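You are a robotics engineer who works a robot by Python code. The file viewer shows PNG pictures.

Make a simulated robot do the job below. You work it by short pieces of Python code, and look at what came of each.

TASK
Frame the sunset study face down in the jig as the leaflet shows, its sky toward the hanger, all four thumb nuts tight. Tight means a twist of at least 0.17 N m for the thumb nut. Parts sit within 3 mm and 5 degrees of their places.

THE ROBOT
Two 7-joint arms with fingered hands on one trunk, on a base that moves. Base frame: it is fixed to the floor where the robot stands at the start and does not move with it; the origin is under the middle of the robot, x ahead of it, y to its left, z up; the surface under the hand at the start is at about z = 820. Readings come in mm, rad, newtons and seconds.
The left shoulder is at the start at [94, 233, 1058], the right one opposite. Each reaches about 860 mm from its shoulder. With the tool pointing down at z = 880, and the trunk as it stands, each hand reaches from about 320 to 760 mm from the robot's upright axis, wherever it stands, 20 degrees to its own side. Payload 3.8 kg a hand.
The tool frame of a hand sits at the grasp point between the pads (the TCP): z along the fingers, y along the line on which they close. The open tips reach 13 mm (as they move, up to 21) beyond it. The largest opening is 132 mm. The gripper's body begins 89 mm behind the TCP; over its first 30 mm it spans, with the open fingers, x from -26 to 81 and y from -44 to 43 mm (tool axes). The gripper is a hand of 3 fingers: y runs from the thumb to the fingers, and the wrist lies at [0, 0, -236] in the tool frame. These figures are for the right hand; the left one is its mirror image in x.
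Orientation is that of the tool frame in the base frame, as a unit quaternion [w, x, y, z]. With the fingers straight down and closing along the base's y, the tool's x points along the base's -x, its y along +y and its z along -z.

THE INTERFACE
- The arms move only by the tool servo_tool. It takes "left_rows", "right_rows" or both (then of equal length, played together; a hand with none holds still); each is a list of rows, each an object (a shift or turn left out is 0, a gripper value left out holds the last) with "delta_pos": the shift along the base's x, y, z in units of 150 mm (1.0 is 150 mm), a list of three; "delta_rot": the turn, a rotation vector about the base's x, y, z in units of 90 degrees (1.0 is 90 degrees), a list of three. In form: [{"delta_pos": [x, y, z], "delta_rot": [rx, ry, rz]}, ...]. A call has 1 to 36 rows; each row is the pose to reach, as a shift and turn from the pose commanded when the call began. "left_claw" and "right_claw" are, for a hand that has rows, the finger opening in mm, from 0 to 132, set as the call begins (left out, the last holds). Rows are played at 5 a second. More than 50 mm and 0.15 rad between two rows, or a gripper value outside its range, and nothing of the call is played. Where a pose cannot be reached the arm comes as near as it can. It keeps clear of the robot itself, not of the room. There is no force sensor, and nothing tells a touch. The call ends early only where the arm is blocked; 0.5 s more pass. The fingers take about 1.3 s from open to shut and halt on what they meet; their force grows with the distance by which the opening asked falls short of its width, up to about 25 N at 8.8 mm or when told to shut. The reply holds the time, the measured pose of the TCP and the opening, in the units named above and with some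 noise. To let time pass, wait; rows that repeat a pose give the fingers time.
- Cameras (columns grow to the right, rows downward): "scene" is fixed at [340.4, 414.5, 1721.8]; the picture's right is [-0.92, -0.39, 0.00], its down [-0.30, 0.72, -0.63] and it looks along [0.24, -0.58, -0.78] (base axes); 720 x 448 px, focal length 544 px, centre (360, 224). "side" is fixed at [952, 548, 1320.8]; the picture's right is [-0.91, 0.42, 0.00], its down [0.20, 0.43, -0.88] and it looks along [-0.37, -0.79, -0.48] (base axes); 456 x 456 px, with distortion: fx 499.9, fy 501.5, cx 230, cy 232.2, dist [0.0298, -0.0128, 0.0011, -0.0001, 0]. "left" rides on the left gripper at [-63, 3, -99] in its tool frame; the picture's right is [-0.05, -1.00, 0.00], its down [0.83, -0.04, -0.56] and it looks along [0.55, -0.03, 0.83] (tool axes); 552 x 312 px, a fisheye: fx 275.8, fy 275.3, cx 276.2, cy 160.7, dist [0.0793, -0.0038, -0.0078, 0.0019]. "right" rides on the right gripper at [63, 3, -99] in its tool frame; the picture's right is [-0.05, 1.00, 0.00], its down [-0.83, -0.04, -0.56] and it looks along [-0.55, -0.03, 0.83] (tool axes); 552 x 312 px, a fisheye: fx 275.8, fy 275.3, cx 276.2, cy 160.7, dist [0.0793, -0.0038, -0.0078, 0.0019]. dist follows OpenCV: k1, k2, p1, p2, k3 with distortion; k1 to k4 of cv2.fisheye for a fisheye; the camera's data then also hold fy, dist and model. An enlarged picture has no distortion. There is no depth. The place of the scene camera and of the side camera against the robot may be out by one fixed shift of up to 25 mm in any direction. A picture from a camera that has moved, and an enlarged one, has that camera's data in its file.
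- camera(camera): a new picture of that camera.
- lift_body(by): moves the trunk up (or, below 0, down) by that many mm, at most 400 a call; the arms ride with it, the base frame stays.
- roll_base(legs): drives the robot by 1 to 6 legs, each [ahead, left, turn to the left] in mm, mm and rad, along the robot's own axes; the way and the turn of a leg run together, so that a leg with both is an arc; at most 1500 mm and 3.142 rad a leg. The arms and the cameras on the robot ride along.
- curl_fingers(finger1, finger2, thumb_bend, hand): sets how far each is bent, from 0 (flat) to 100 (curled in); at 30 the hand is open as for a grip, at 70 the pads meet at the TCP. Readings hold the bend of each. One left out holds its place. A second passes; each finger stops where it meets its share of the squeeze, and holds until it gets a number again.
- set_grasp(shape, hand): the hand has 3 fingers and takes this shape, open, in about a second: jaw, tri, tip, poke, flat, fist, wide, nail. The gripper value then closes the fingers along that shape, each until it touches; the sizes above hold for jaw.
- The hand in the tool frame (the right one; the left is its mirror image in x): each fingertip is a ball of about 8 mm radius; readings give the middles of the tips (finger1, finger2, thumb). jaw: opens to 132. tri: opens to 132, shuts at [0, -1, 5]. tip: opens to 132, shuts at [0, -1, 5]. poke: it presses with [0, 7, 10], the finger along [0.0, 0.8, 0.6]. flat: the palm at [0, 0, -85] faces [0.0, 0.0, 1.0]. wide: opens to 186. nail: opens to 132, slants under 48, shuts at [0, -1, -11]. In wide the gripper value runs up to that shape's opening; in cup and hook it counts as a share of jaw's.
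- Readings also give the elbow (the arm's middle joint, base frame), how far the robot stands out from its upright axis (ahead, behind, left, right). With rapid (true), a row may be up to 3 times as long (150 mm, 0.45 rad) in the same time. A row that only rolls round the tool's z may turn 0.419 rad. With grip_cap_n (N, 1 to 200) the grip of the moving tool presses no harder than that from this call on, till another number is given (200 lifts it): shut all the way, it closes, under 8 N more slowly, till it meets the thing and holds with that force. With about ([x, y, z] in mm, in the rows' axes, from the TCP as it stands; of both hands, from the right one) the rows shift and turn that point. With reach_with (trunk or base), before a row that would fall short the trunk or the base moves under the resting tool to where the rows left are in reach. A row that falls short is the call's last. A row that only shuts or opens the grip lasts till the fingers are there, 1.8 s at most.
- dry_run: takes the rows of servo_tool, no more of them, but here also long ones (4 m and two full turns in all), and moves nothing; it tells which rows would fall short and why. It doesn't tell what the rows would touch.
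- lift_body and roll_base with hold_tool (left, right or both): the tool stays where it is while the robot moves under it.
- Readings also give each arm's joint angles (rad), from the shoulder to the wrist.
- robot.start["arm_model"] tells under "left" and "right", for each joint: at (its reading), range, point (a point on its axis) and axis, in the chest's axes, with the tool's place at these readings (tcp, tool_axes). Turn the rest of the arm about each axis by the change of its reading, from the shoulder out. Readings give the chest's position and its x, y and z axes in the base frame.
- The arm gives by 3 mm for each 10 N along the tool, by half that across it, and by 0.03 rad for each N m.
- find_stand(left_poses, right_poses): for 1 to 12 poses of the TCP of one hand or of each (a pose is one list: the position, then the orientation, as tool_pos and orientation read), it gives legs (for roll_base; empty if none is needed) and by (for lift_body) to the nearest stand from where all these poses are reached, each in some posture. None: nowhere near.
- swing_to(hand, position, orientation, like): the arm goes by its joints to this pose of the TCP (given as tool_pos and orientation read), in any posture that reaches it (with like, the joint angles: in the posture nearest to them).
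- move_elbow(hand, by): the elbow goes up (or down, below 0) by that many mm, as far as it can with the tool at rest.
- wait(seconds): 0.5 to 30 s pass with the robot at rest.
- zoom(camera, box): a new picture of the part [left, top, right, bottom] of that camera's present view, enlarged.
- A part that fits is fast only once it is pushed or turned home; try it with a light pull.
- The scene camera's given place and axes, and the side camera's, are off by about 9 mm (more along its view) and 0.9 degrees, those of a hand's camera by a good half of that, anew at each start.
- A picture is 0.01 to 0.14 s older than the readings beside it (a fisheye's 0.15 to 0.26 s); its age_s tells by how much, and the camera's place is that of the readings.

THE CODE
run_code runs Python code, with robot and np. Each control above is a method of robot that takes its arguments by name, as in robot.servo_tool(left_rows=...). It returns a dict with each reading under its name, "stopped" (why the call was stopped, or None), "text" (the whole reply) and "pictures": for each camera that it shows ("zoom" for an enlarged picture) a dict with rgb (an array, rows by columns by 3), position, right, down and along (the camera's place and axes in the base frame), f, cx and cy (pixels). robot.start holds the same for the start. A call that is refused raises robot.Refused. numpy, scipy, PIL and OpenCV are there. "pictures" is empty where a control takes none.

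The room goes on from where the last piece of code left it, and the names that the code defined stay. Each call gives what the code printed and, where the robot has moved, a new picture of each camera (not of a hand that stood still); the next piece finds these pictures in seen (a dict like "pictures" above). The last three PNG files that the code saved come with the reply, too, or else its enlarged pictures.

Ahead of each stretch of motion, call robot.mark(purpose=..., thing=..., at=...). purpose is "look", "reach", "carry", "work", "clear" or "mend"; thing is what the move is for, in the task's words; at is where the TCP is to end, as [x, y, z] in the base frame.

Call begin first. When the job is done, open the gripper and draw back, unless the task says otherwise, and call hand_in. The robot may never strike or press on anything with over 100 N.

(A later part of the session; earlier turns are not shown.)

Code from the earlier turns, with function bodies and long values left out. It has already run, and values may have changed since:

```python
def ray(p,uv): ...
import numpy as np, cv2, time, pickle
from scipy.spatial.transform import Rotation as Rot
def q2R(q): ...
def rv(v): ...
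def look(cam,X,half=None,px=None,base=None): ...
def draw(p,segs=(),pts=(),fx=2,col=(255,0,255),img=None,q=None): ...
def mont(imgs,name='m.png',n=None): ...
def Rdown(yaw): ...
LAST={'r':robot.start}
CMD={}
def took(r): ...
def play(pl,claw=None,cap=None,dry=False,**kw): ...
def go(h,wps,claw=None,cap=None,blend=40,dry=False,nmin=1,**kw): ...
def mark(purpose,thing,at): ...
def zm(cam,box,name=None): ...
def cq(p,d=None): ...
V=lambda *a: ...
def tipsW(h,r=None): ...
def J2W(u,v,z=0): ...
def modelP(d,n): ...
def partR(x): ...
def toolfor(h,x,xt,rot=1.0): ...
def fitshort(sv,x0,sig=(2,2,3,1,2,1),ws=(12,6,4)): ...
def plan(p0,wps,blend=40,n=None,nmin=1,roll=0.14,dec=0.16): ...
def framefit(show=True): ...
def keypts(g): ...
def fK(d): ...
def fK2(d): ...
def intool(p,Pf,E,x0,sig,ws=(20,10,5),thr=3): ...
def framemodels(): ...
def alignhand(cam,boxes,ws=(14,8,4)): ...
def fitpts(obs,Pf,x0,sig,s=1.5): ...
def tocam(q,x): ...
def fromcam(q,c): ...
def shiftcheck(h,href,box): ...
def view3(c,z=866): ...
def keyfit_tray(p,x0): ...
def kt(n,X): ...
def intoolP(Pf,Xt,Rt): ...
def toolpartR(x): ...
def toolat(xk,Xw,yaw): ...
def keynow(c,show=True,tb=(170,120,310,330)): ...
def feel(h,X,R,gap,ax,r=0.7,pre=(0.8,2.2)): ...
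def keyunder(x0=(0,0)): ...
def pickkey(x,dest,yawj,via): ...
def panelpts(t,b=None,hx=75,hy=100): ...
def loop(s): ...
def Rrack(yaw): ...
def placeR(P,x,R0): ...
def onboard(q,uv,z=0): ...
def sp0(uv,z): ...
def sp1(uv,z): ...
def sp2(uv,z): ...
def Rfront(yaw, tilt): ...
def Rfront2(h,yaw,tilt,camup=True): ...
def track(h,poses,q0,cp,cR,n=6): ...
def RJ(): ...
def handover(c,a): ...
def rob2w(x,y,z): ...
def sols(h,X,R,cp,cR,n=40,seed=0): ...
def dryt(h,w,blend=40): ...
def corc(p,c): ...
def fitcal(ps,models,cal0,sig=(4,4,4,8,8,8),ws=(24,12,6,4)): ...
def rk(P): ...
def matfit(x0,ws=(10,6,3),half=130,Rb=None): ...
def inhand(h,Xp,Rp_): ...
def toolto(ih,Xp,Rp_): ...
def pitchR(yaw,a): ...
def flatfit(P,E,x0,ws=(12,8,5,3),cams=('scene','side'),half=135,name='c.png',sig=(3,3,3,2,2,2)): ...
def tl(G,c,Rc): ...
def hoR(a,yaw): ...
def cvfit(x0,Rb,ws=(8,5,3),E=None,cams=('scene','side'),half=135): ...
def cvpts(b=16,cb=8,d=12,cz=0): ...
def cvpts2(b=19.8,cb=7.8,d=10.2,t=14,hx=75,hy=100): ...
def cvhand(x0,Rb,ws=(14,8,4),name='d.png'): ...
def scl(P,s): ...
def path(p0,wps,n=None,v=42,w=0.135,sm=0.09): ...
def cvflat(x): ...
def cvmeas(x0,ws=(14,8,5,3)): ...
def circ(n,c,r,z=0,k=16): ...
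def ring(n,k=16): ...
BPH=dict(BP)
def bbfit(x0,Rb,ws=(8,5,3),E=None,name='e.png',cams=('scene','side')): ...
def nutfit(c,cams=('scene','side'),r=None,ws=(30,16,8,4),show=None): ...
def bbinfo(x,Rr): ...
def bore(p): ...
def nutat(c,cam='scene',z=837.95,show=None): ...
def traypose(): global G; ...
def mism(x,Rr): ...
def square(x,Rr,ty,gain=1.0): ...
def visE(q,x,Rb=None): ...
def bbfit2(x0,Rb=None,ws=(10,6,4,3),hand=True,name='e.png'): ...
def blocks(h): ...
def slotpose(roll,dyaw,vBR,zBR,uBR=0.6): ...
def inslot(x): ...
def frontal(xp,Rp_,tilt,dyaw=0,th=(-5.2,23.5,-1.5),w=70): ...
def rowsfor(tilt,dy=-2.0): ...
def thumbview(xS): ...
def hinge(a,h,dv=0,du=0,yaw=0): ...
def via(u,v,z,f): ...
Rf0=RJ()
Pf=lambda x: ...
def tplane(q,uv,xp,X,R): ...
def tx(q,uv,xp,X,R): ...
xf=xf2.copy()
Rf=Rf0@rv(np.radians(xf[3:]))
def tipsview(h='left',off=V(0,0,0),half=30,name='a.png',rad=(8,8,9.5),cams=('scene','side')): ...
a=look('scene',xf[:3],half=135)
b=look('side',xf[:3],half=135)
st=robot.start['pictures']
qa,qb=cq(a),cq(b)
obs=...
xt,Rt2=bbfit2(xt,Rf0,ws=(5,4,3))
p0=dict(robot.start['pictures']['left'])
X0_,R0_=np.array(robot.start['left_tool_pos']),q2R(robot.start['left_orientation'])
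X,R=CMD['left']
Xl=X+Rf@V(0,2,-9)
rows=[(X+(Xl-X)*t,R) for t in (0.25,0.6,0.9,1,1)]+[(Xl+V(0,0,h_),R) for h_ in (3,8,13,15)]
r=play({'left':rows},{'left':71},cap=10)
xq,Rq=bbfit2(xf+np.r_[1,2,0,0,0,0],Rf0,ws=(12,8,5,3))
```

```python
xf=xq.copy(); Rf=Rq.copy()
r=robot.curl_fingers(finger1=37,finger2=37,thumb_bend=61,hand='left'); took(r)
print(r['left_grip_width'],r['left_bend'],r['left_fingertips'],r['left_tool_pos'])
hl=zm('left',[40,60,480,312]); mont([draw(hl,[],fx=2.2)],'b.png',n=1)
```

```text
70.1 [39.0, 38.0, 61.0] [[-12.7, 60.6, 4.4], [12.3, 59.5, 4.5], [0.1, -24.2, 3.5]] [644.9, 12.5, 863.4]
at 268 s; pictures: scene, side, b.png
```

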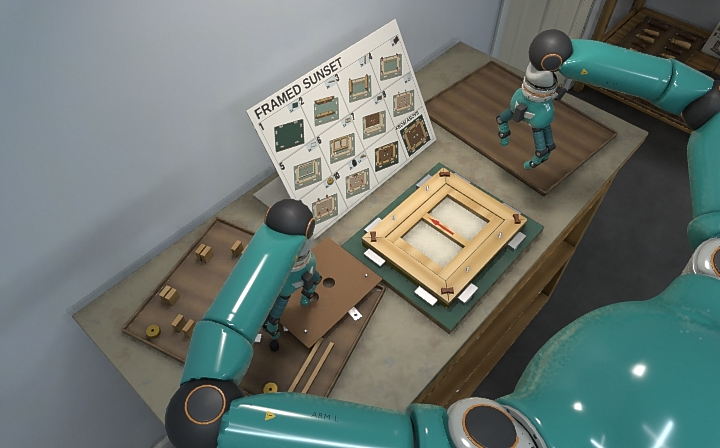

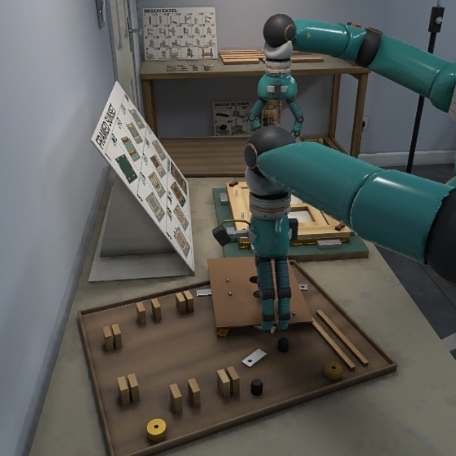

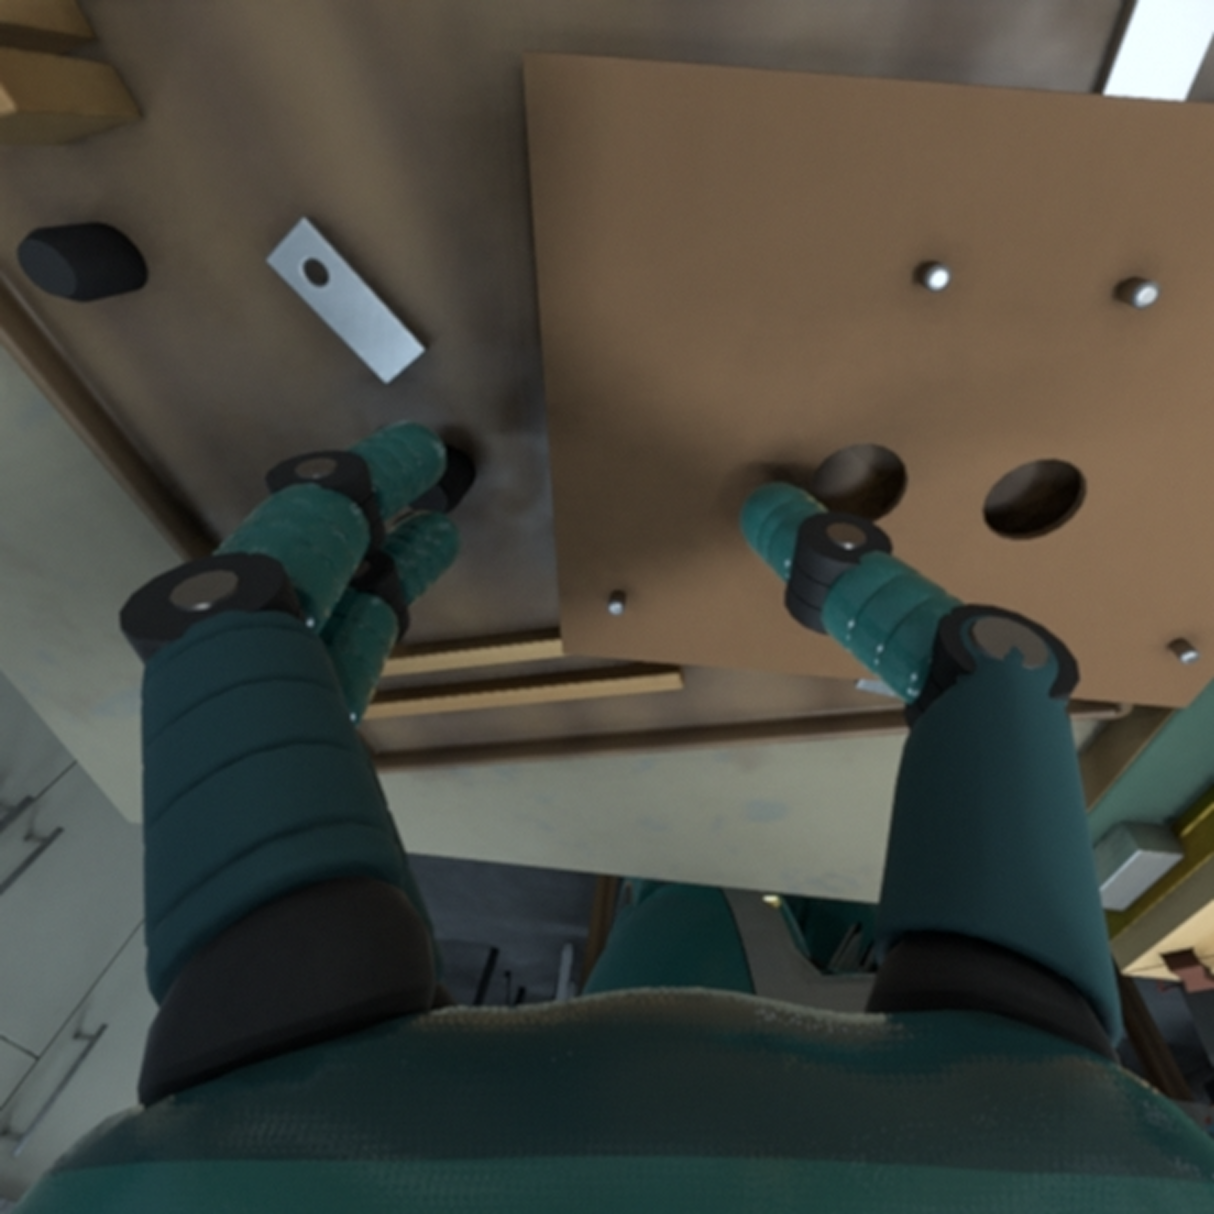

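```python
X,R=np.array(LAST['r']['left_tool_pos']),q2R(LAST['r']['left_orientation']); qh=cq(hl)
for nm,uv,xp in [('f pip',(204,590),-23),('f dip',(316,467),-22),('f tip',(411,456),-12),('t mcp',(1011,641),-13),('t ip',(845,535),-11.5),('t tip',(778,520),0)]:
    print(nm,tx(qh,np.array(uv)/2.2,xp,X,R))
rr=robot.camera(camera='left'); print(rr.get('left_fingertips'),rr.get('left_bend'),rr.get('t'))
```

```text
f pip [-23.    58.19 -54.65]
f dip [-22.    61.84 -22.5 ]
f tip [-12.    57.22   1.41]
t mcp [-13.   -47.47 -47.54]
t ip [-11.5  -30.43 -20.  ]
t tip [  0.   -23.11   1.68]
None None None
at 268 s; pictures: none, as the robot has not moved
```

```python
r=robot.curl_fingers(finger1=34,finger2=34,thumb_bend=64,hand='left'); took(r)
print(r['left_grip_width'],r['left_bend'],r['left_fingertips'])
Rg=Rf@rv([np.radians(2.2),0,0])@Rdown(0)
Xg=xf[:3]+Rf@V(-4.8,23.6,-7.0)-Rg@V(0,-19.2+1.0,3.5)
print(Xg,Rf.T@(Xg+Rg@V(0,67+1,4.5)-xf[:3]))
r=go('left',[(Xg+Rf@V(0,0,17),Rg,40)])
print(r['left_tool_pos'],r['left_bend'],r['left_fingertips']); print([np.round(Rf.T@(t-xf[:3]),1) for t in tipsW('left')])
tipsview(half=30,rad=(8,8,8.7))
hl=zm('left',[40,60,480,312]); mont([draw(hl,[],fx=1.6)],'b.png',n=1)
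```

```text
72.1 [34.0, 34.0, 64.0] [[-12.9, 67.3, 4.7], [12.1, 67.3, 4.3], [0.3, -18.7, 4.0]]
[639.19 -11.15 839.47] [ -4.8  109.77  -4.69]
[635.9, -10.1, 856.6] [34.0, 34.0, 65.0] [[-12.7, 68.3, 4.5], [12.1, 67.3, 4.3], [0.2, -18.9, 4.0]]
[array([  4.5, 110.2,  12.6]), array([-20.3, 109.1,  12.9]), array([-8.1, 23. ,  9.6])]
at 270 s; pictures: scene, left, side, a.png, b.png
```

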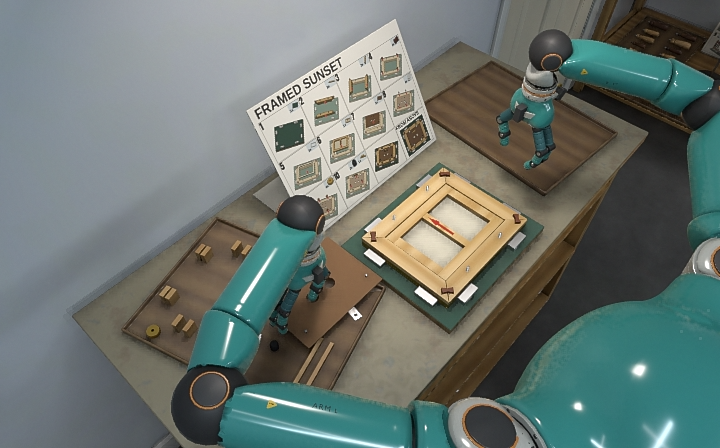

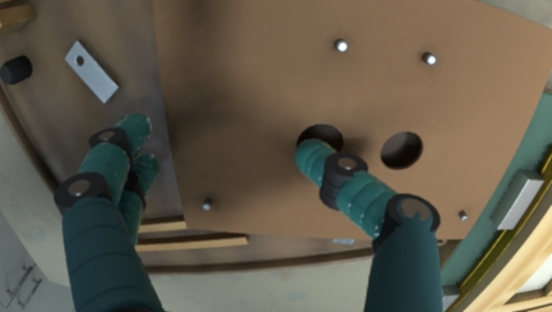

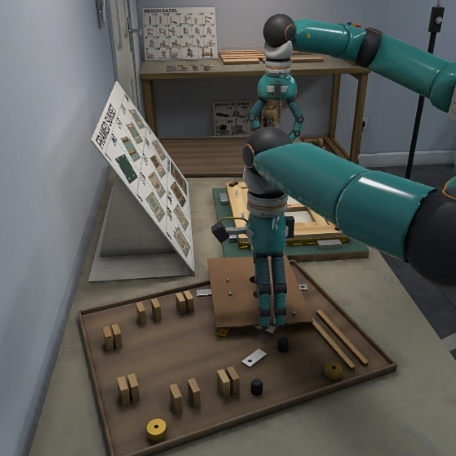

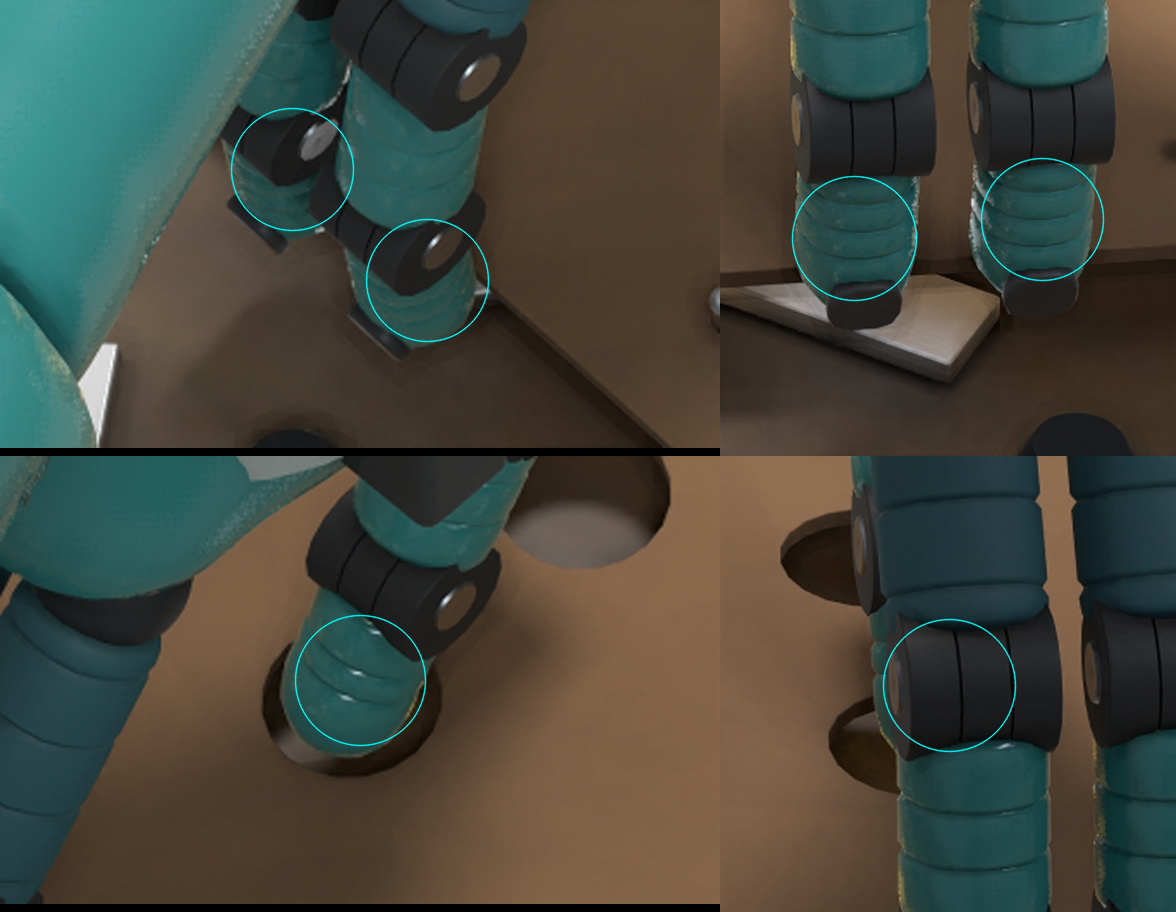

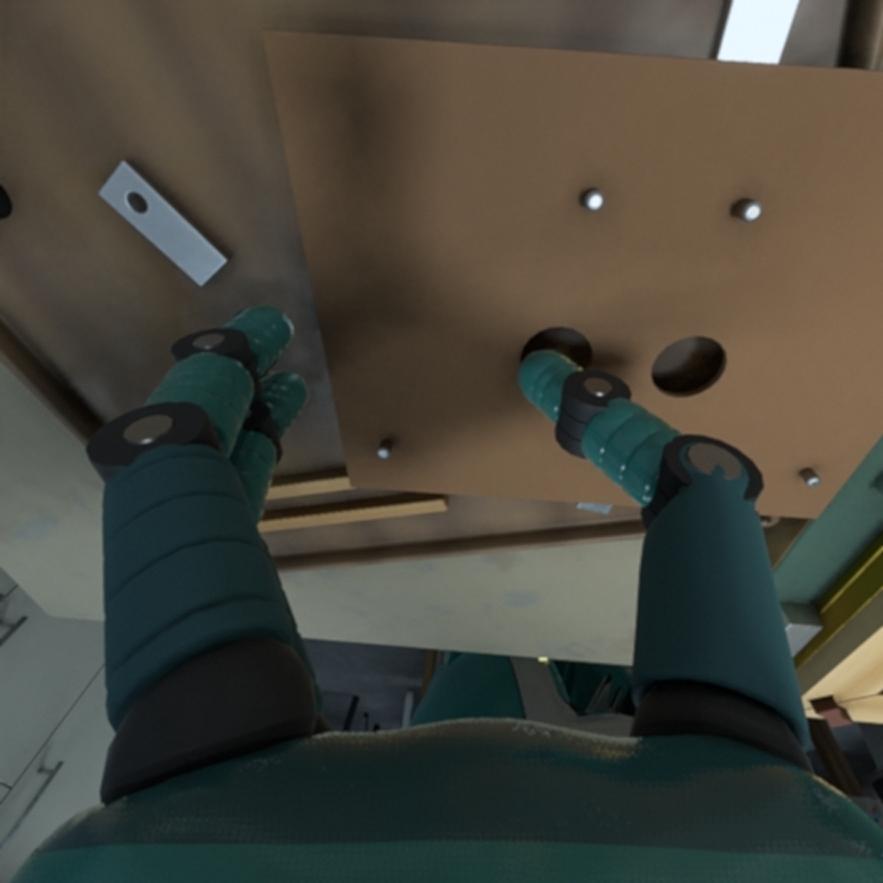

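```python
X,R=CMD['left']
d=Rf@V(2.0,-1.2,0)
r=play({'left':[(X+0.8*d+V(0,0,-2),R),(X+d+V(0,0,-7),R),(X+d+V(0,0,-13),R),(X+d+V(0,0,-16.4),R)]})
print(r['left_tool_pos'],r['stopped']); print([np.round(Rf.T@(t-xf[:3]),1) for t in tipsW('left')])
xq,Rq=bbfit2(xf,Rf0,ws=(6,4,3))
```

```text
[637.6, -11.9, 839.9] None
[array([  6.4, 108.9,  -4.4]), array([-18.4, 107.8,  -4.1]), array([-6.4, 24.5, -6.5])]
fit [629.73 -52.74 842.21   0.81  -0.81   0.63] [0.15 0.21 0.24 0.1  0.17 0.1 ] [5, 6, 2, 2] 0.93
[array([  6.8, 109.6,  -5. ]), array([-18. , 108.5,  -4.8]), array([-6.3, 25.2, -7. ])]
at 272 s; pictures: scene, left, side, e.png
```

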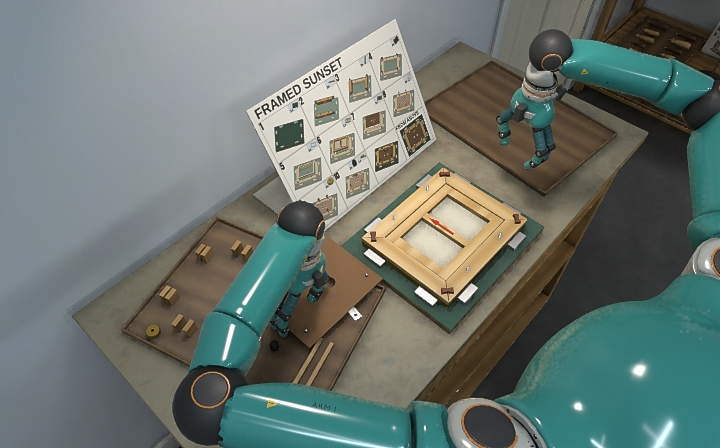

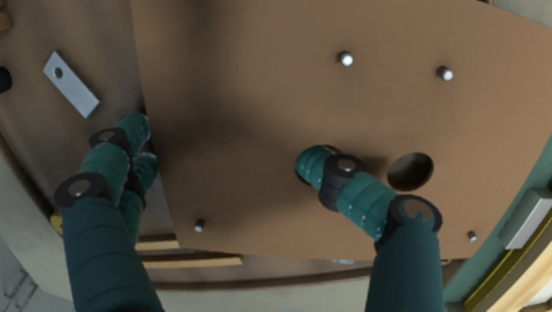

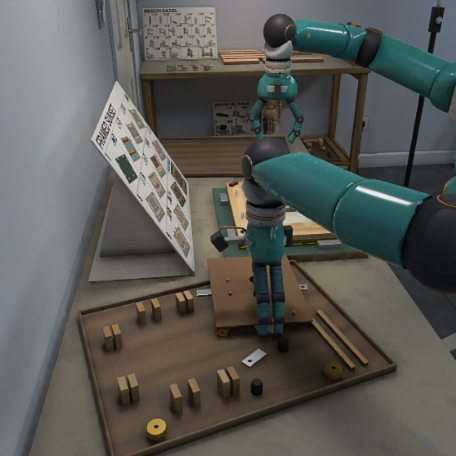

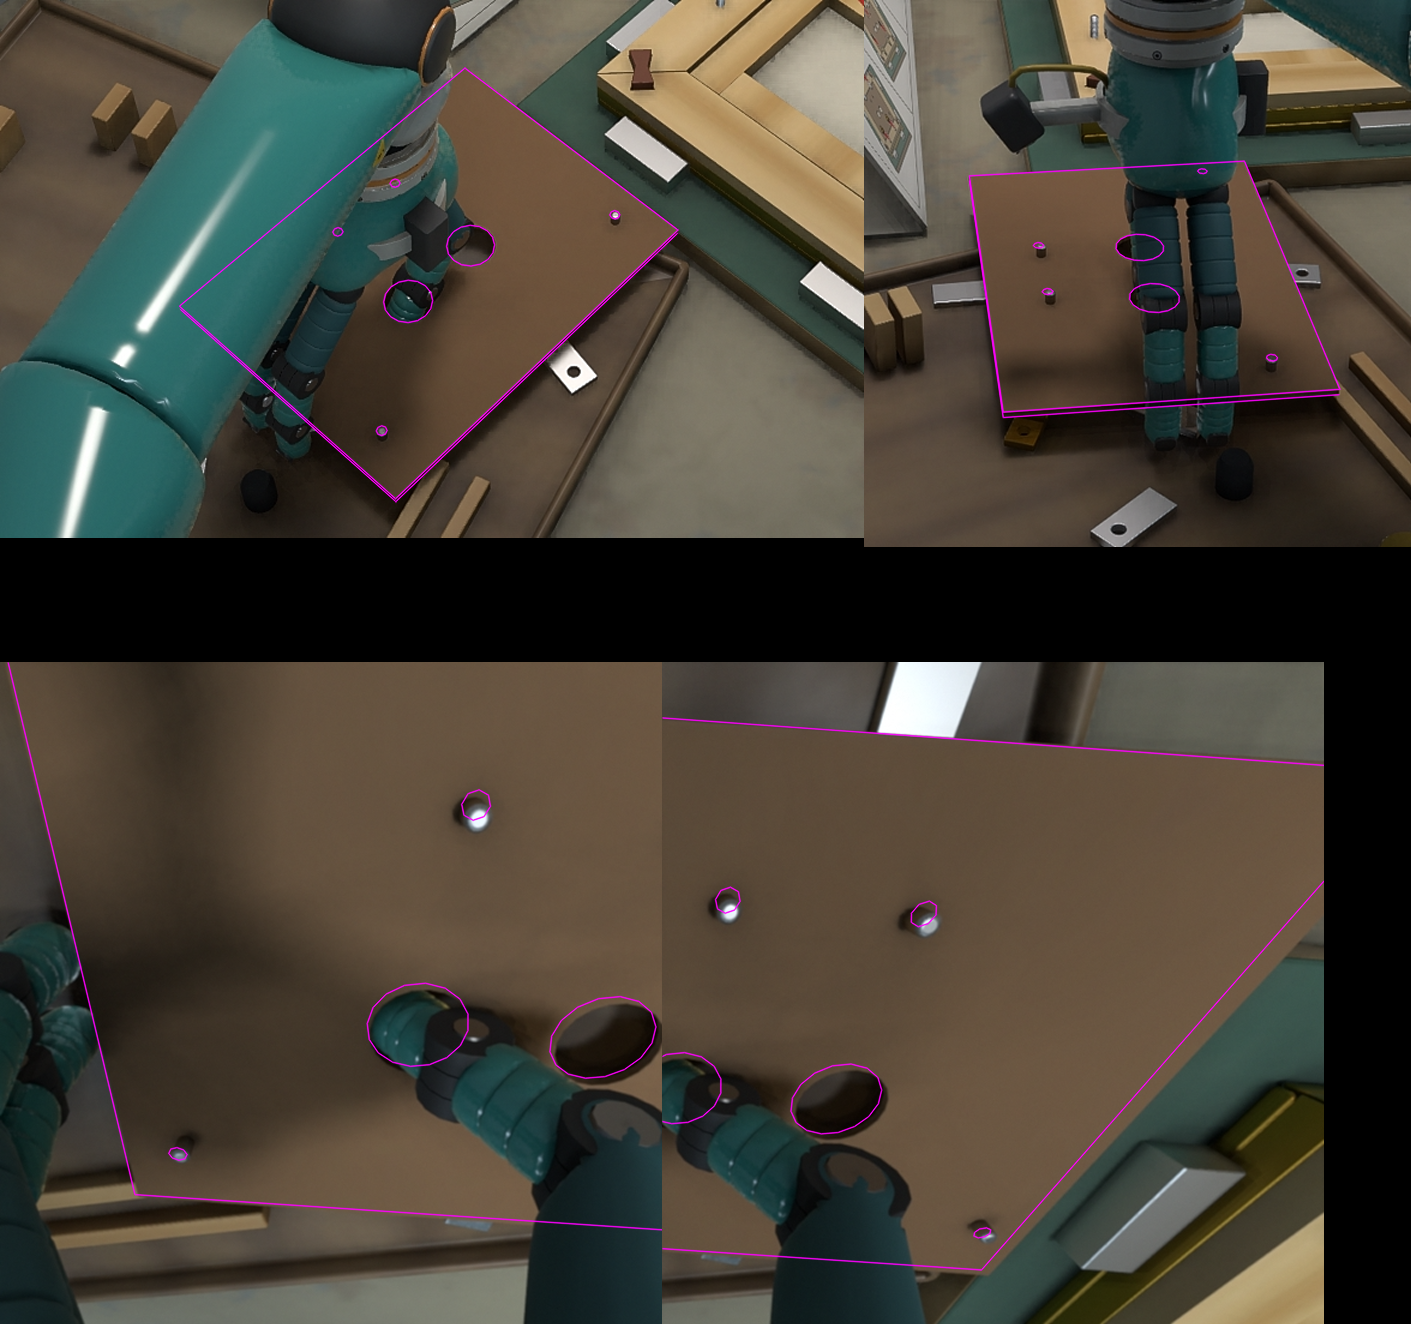

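```python
r=robot.curl_fingers(thumb_bend=70,hand='left'); took(r)
print(r['left_grip_width'],r['left_bend'],r['left_fingertips'],r['left_tool_pos'])
xq,Rq=bbfit2(xq,Rf0,ws=(14,10,6,4,3))
```

```text
62.0 [34.0, 34.0, 71.0] [[-12.7, 68.3, 4.5], [11.8, 67.6, 5.2], [-0.2, -7.6, 3.6]] [637.2, -11.9, 838.3]
fit [631.52 -47.97 845.9   -0.53  -0.87   0.62] [0.14 0.16 0.18 0.09 0.15 0.09] [5, 5, 2, 2] 0.49
[array([  6.2, 104.5,  -7.3]), array([-18.3, 103.8,  -8. ]), array([ -6.3,  28.7, -11.3])]
at 274 s; pictures: scene, left, side, e.png
```

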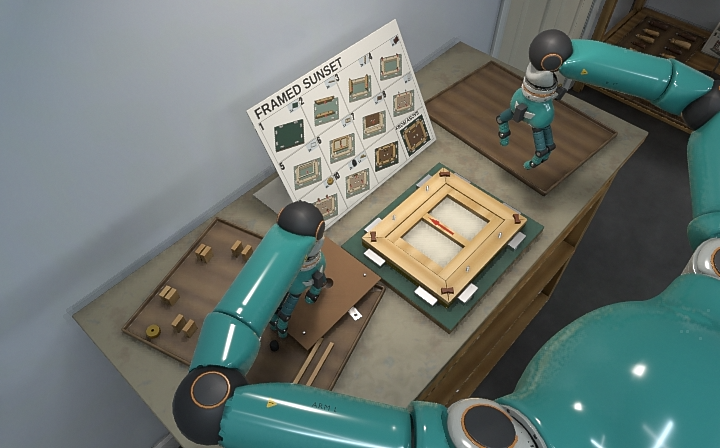

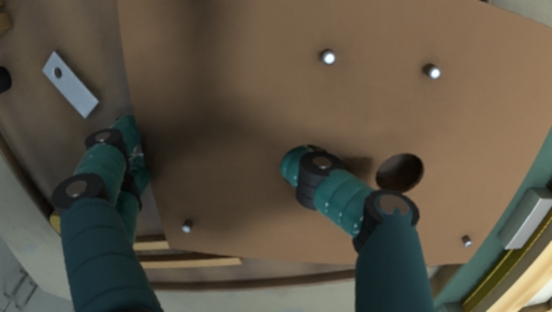

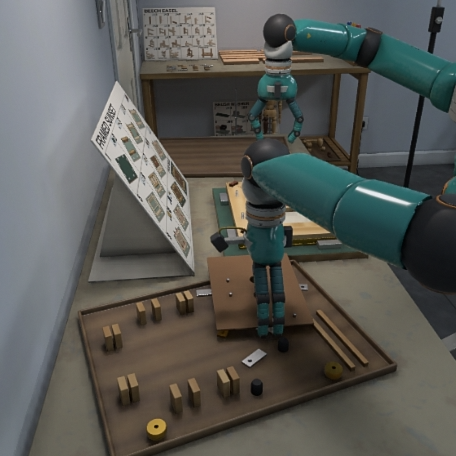

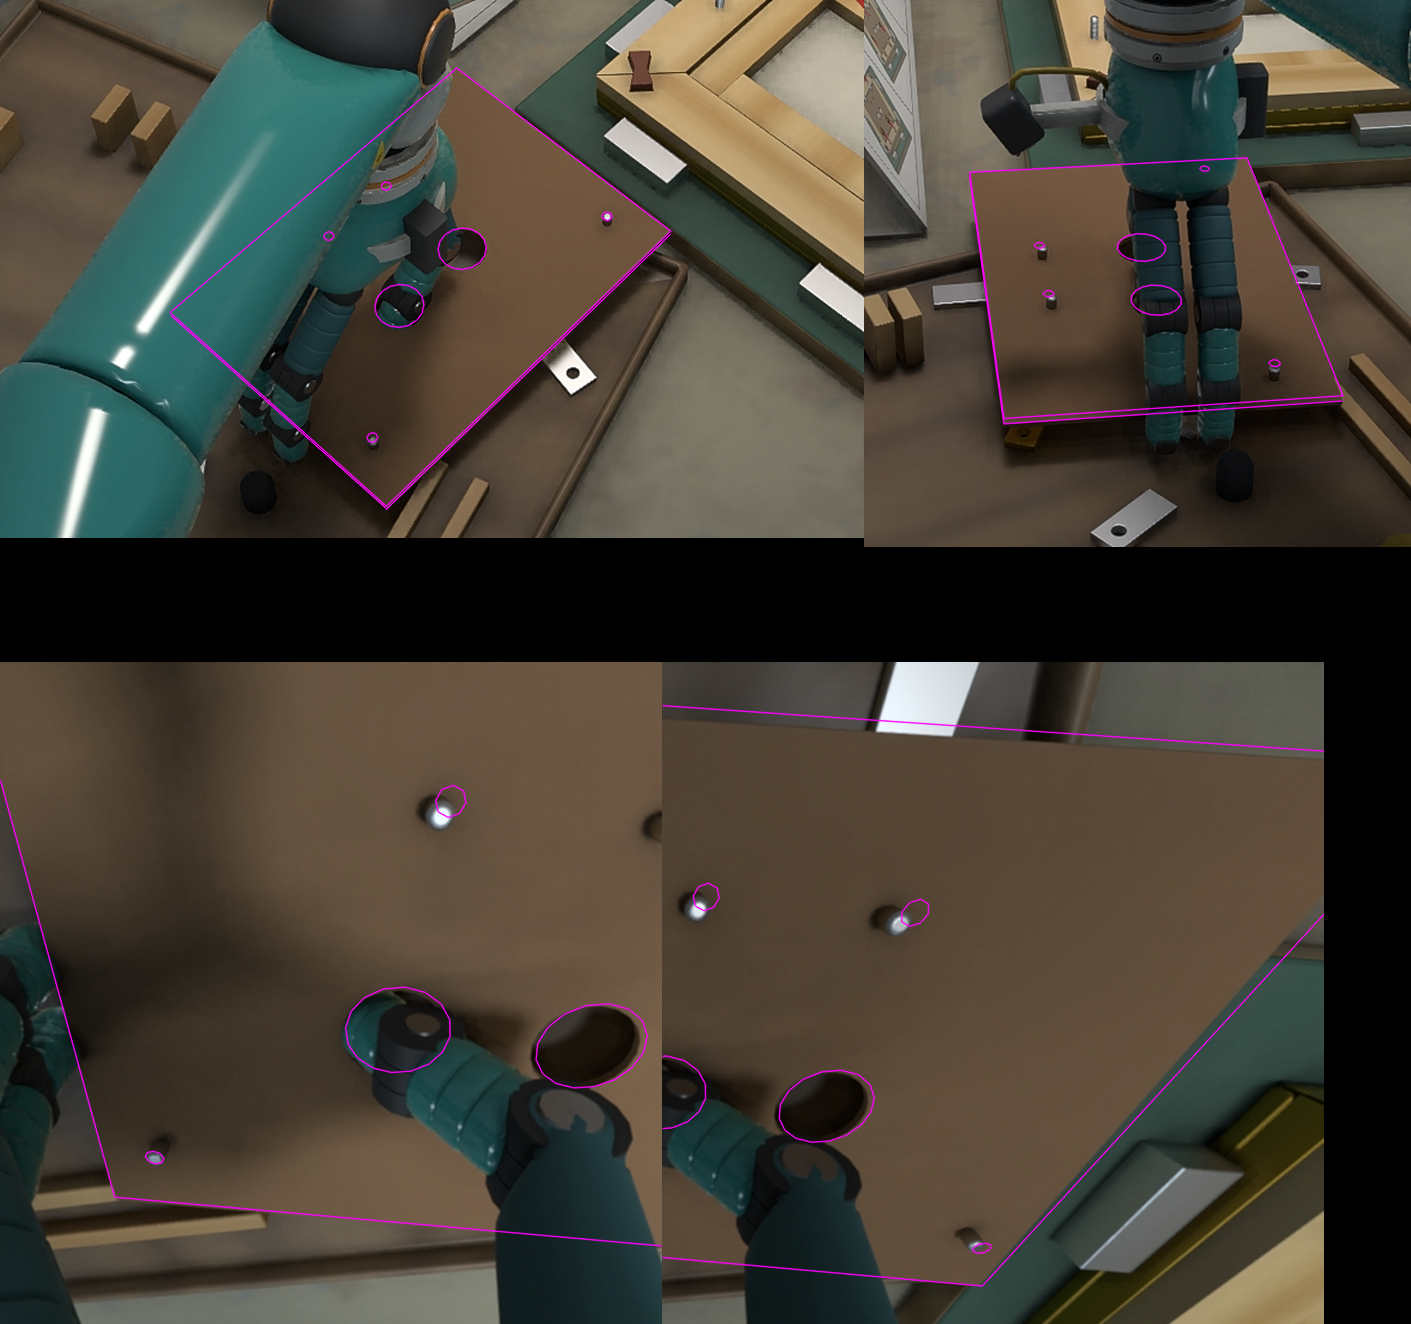

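```python
ihA=inhand('left',xq[:3],Rq); hA=zm('left',[100,0,552,312])
X,R=CMD['left']
mark('carry','backboard',J2W(0,45,880))
r=go('left',[(X+V(0,0,26),R,50)])
print(r['left_bend'],r['left_fingertips'],r['left_tool_pos'])
xs=xq.copy(); xs[2]+=25
xq,Rq=bbfit2(xs,Rf0,ws=(14,10,6,4,3))
ih=inhand('left',xq[:3],Rq); print(ihA[0],ih[0],np.degrees(Rot.from_matrix(ihA[1].T@ih[1]).as_rotvec()))
hB=zm('left',[100,0,552,312]); mont([draw(hA,[],fx=1.4),draw(hB,[],fx=1.4)],'b.png',n=2)
```

```text
[34.0, 34.0, 71.0] [[-11.7, 68.3, 5.8], [12.2, 66.8, 5.5], [0.2, -10.8, 4.2]] [636.9, -13.0, 865.1]
fit [632.71 -49.16 873.9    2.99   2.32  -0.61] [0.22 0.29 0.51 0.33 0.47 0.17] [1, 4, 1, 0] 0.29
[array([  2.2, 103.4, -16. ]), array([-21.6, 101.4, -17. ]), array([ -7.9,  24.1, -15.2])]
[ -6.5  -35.49  -9.48] [ -7.96 -35.02 -10.63] [ 3.53  3.18 -1.24]
at 275 s; pictures: scene, left, side, e.png, b.png
```

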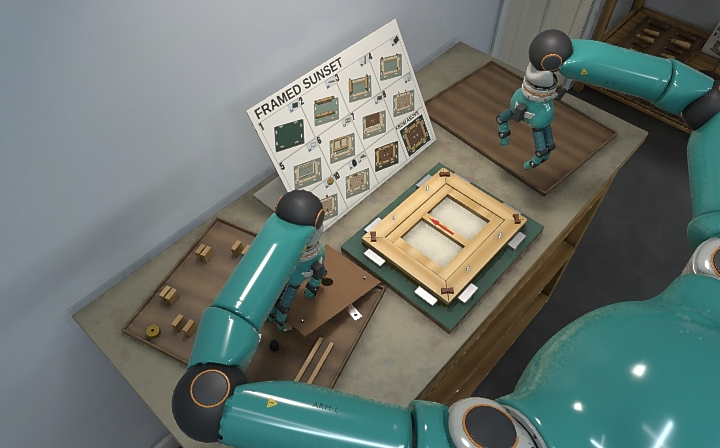

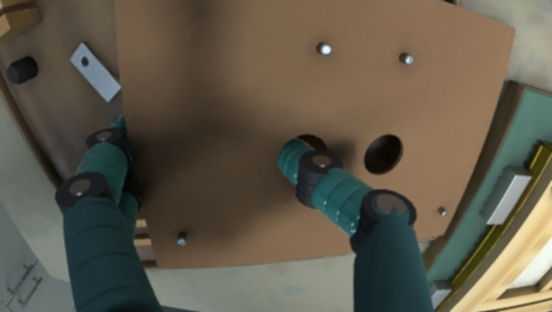

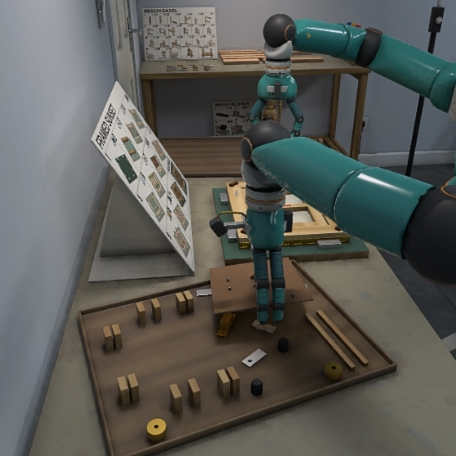

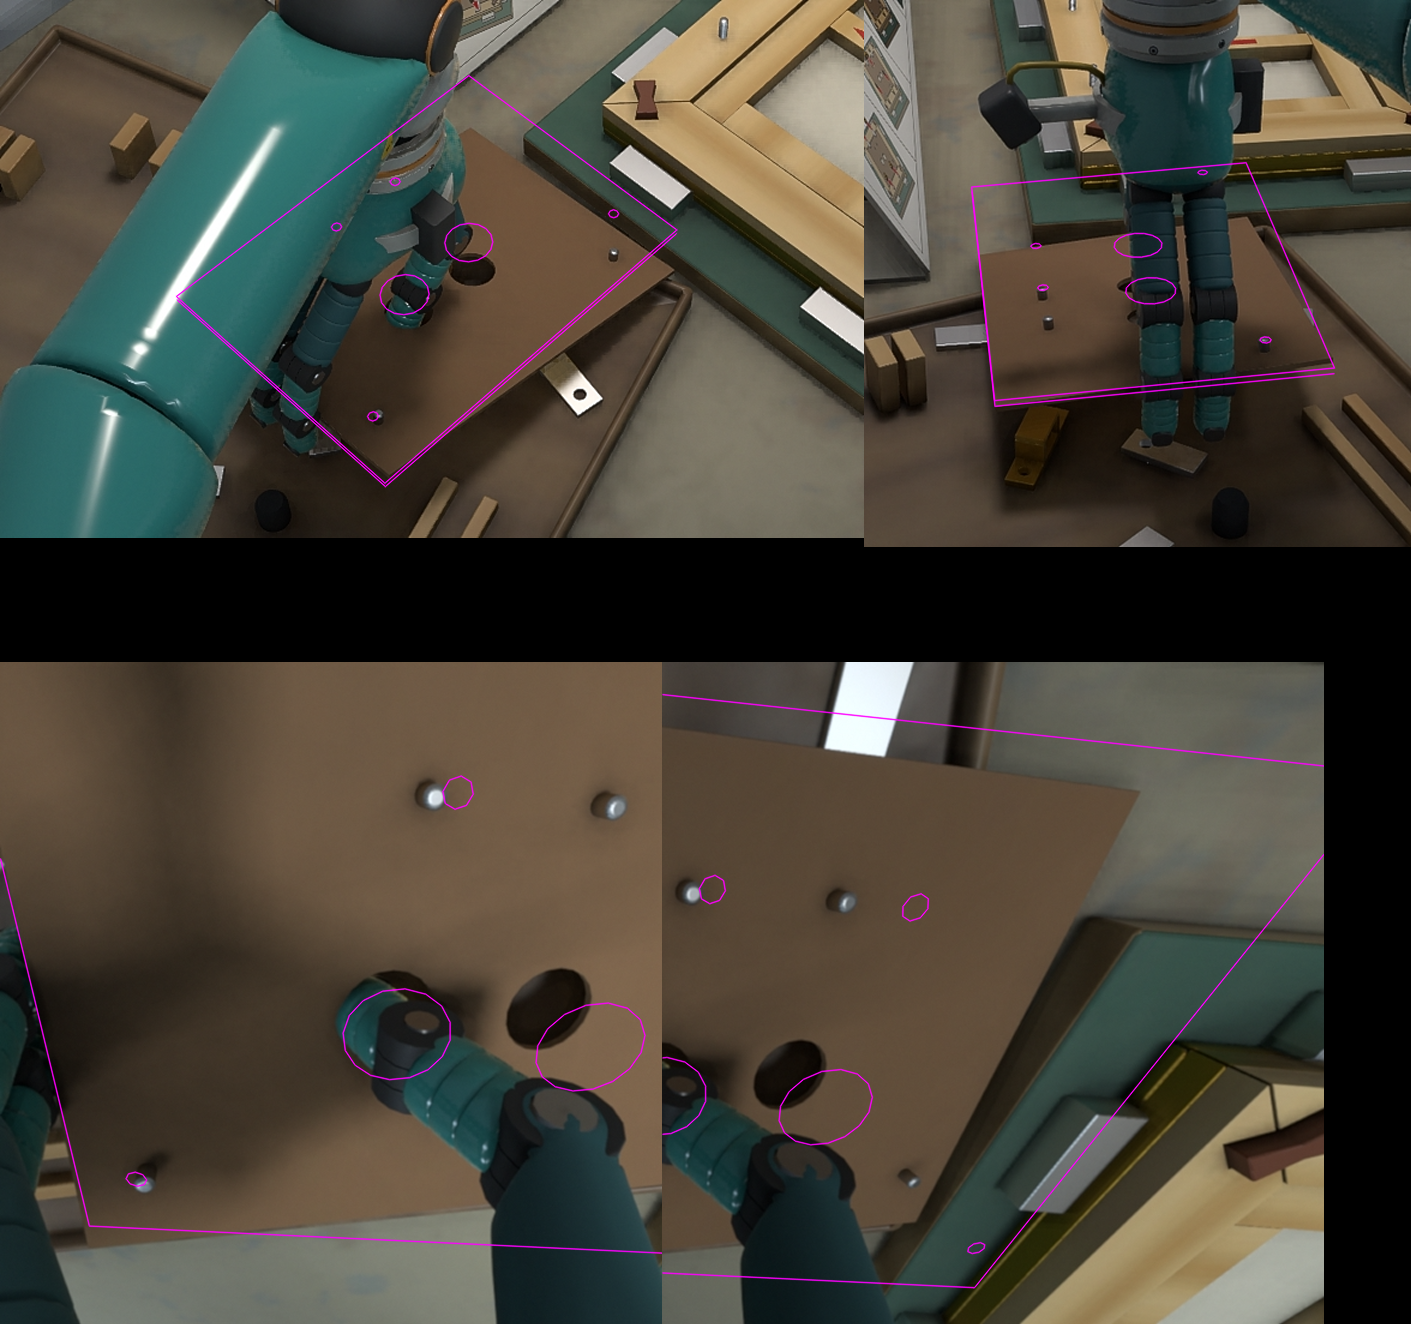

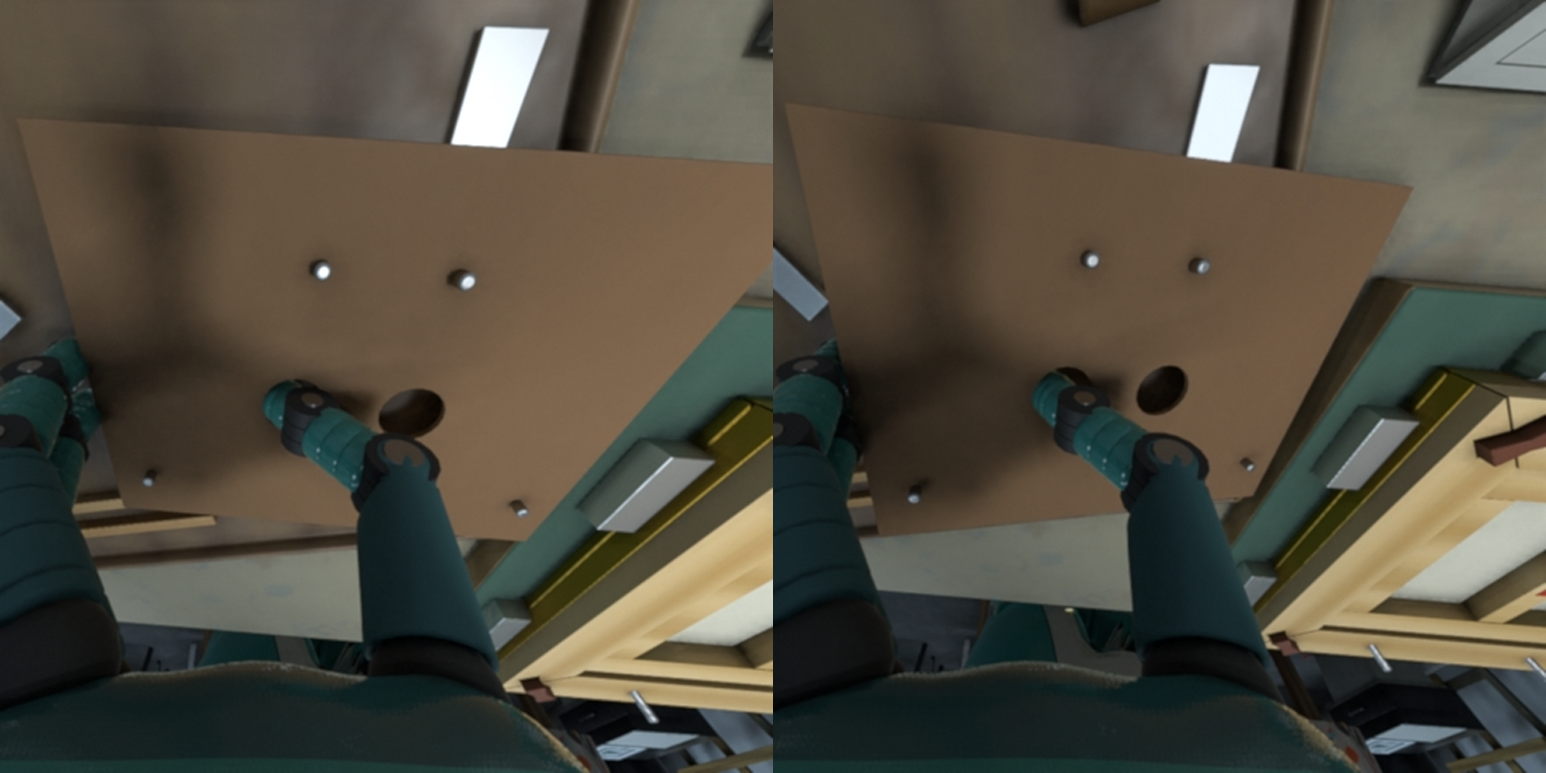

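```python
a=look('scene',xf[:3],half=135); b=look('side',xf[:3],half=135)
xs=np.r_[631.5,-47.5,857,14.5,5,0.]
xt,Rt2=bbfit2(xs,Rf0,ws=(14,10,6,4,3))
print({k:np.round(v,1) for k,v in placeR(BPH,xt,Rf0).items() if k in('TL','TR','BL','BR')})
X,R=np.array(LAST['r']['left_tool_pos']),q2R(LAST['r']['left_orientation']); qh=cq(hB)
for nm,uv,xp in [('f dip',(806-773,368),-22),('t mcp',(1171-773,454),-13),('t ip',(1081-773,399),-11.5),('t tip',(1052-773,392),0)]:
    print(nm,tx(qh,np.array(uv)/1.4,xp,X,R))
print('left edge in tool',R.T@(xt[:3]+Rt2@V(-4.8,100,-1.5)-X),'hole wall',R.T@(xt[:3]+Rt2@V(-4.8,34,-1.5)-X))
```

```text
fit [631.65 -47.99 857.07  14.42   5.48  -0.82] [0.2  0.3  0.27 0.09 0.16 0.12] [3, 4, 2, 3] 1.18
[array([  3.3, 101.7, -19.4]), array([-20.4,  99.4, -21.3]), array([-7.2, 24. , -3.5])]
{'TL': array([736.9,  17.1, 874.6]), 'TR': array([ 666.9, -163.6,  825.1]), 'BL': array([596.4,  67.6, 889.1]), 'BR': array([ 526.4, -113.1,  839.5])}
f dip [-22.    67.61 -22.63]
t mcp [-13.   -35.61 -43.12]
t ip [-11.5  -15.3  -16.73]
t tip [ 0.   -7.97  4.44]
left edge in tool [ -5.44  63.23 -12.22] hole wall [-2.77 -1.47  0.55]
at 275 s; pictures: e.png
```

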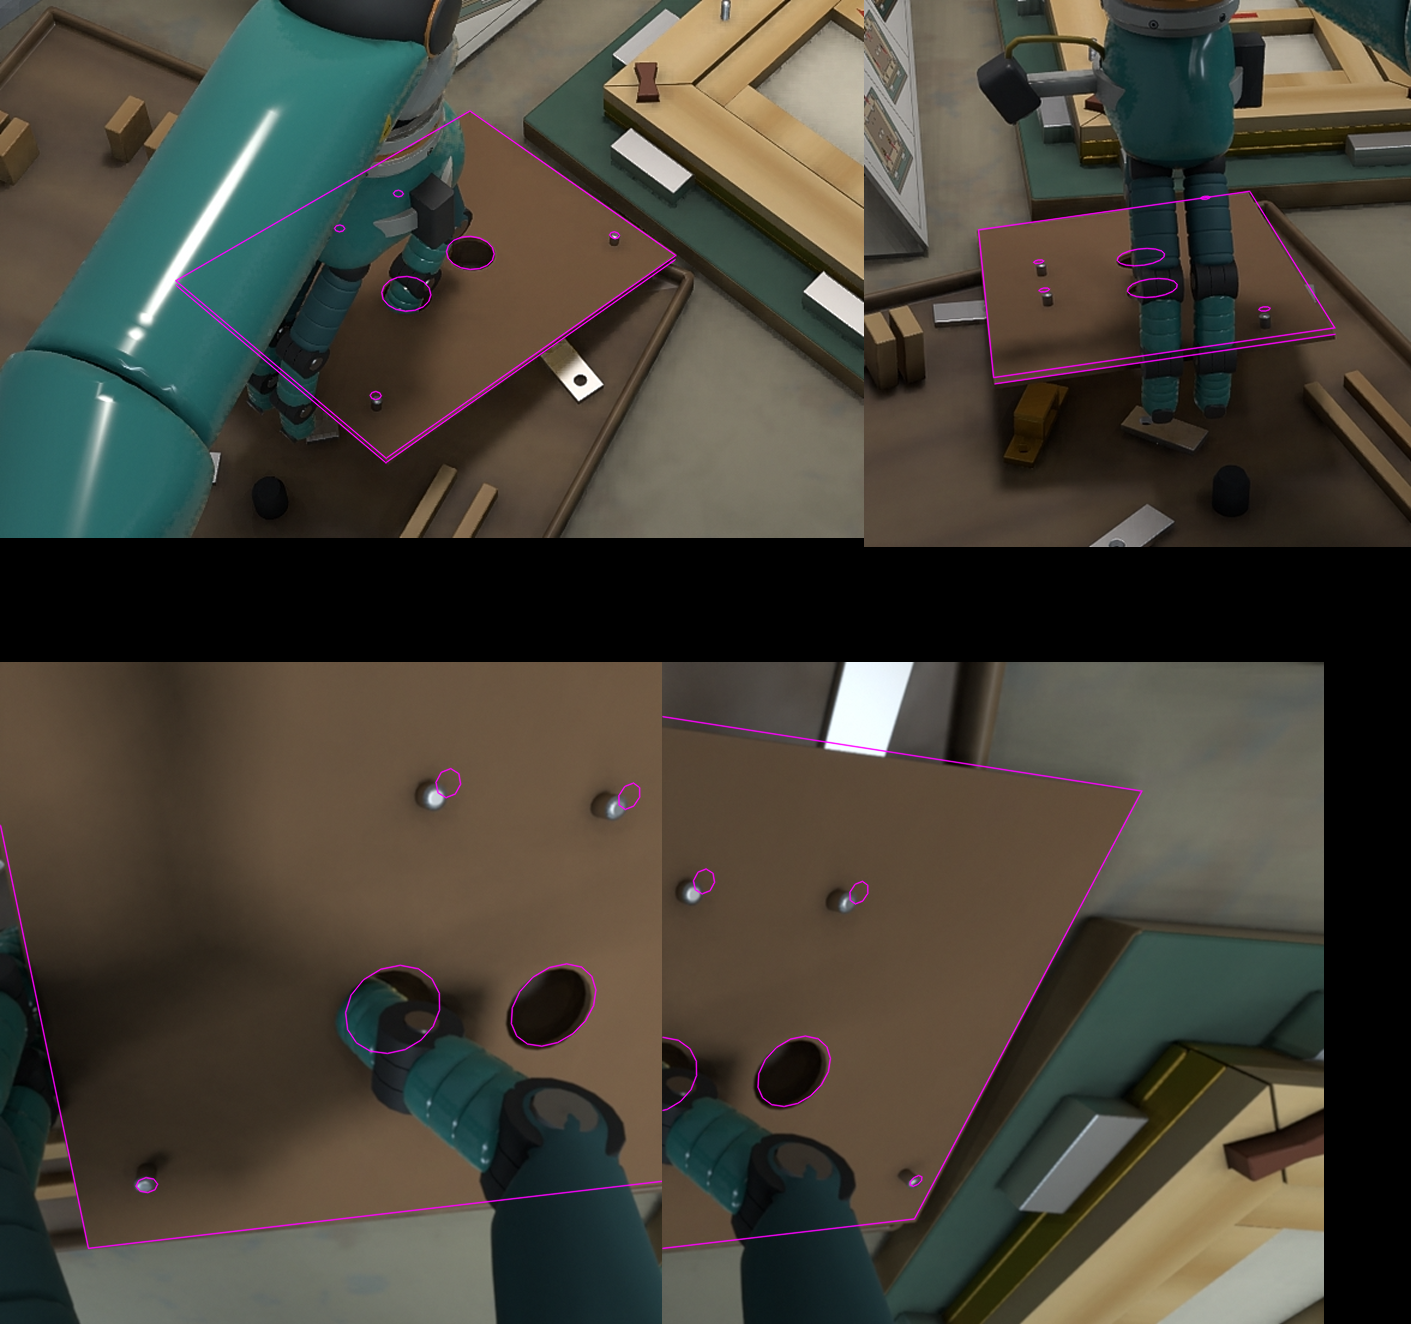

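```python
X,R=CMD['left']
mark('mend','backboard',X+V(0,0,-3))
r=go('left',[(X+V(0,0,-23),R,40)])
r=robot.curl_fingers(thumb_bend=63.5,hand='left'); took(r)
X,R=CMD['left']
r=go('left',[(X+V(0,0,22),R,50)])
print(r['left_bend'],r['left_fingertips'],r['left_tool_pos'])
xq,Rq=bbfit2(xf+np.r_[1,3,0,0,0,0],Rf0,ws=(14,10,6,4,3),hand=False)
```

```text
[34.0, 34.0, 63.0] [[-12.1, 68.0, 5.8], [11.4, 67.5, 5.3], [0.5, -19.3, 2.5]] [638.8, -12.7, 865.2]
fit [632.72 -55.12 841.91   1.01  -0.54   0.08] [0.14 0.22 0.25 0.09 0.17 0.09] [5, 6] 0.43
[array([  3.2, 110.7,  19.1]), array([-20.3, 109.9,  19.5]), array([-8.6, 23.2, 19.5])]
at 279 s; pictures: scene, left, side, e.png
```

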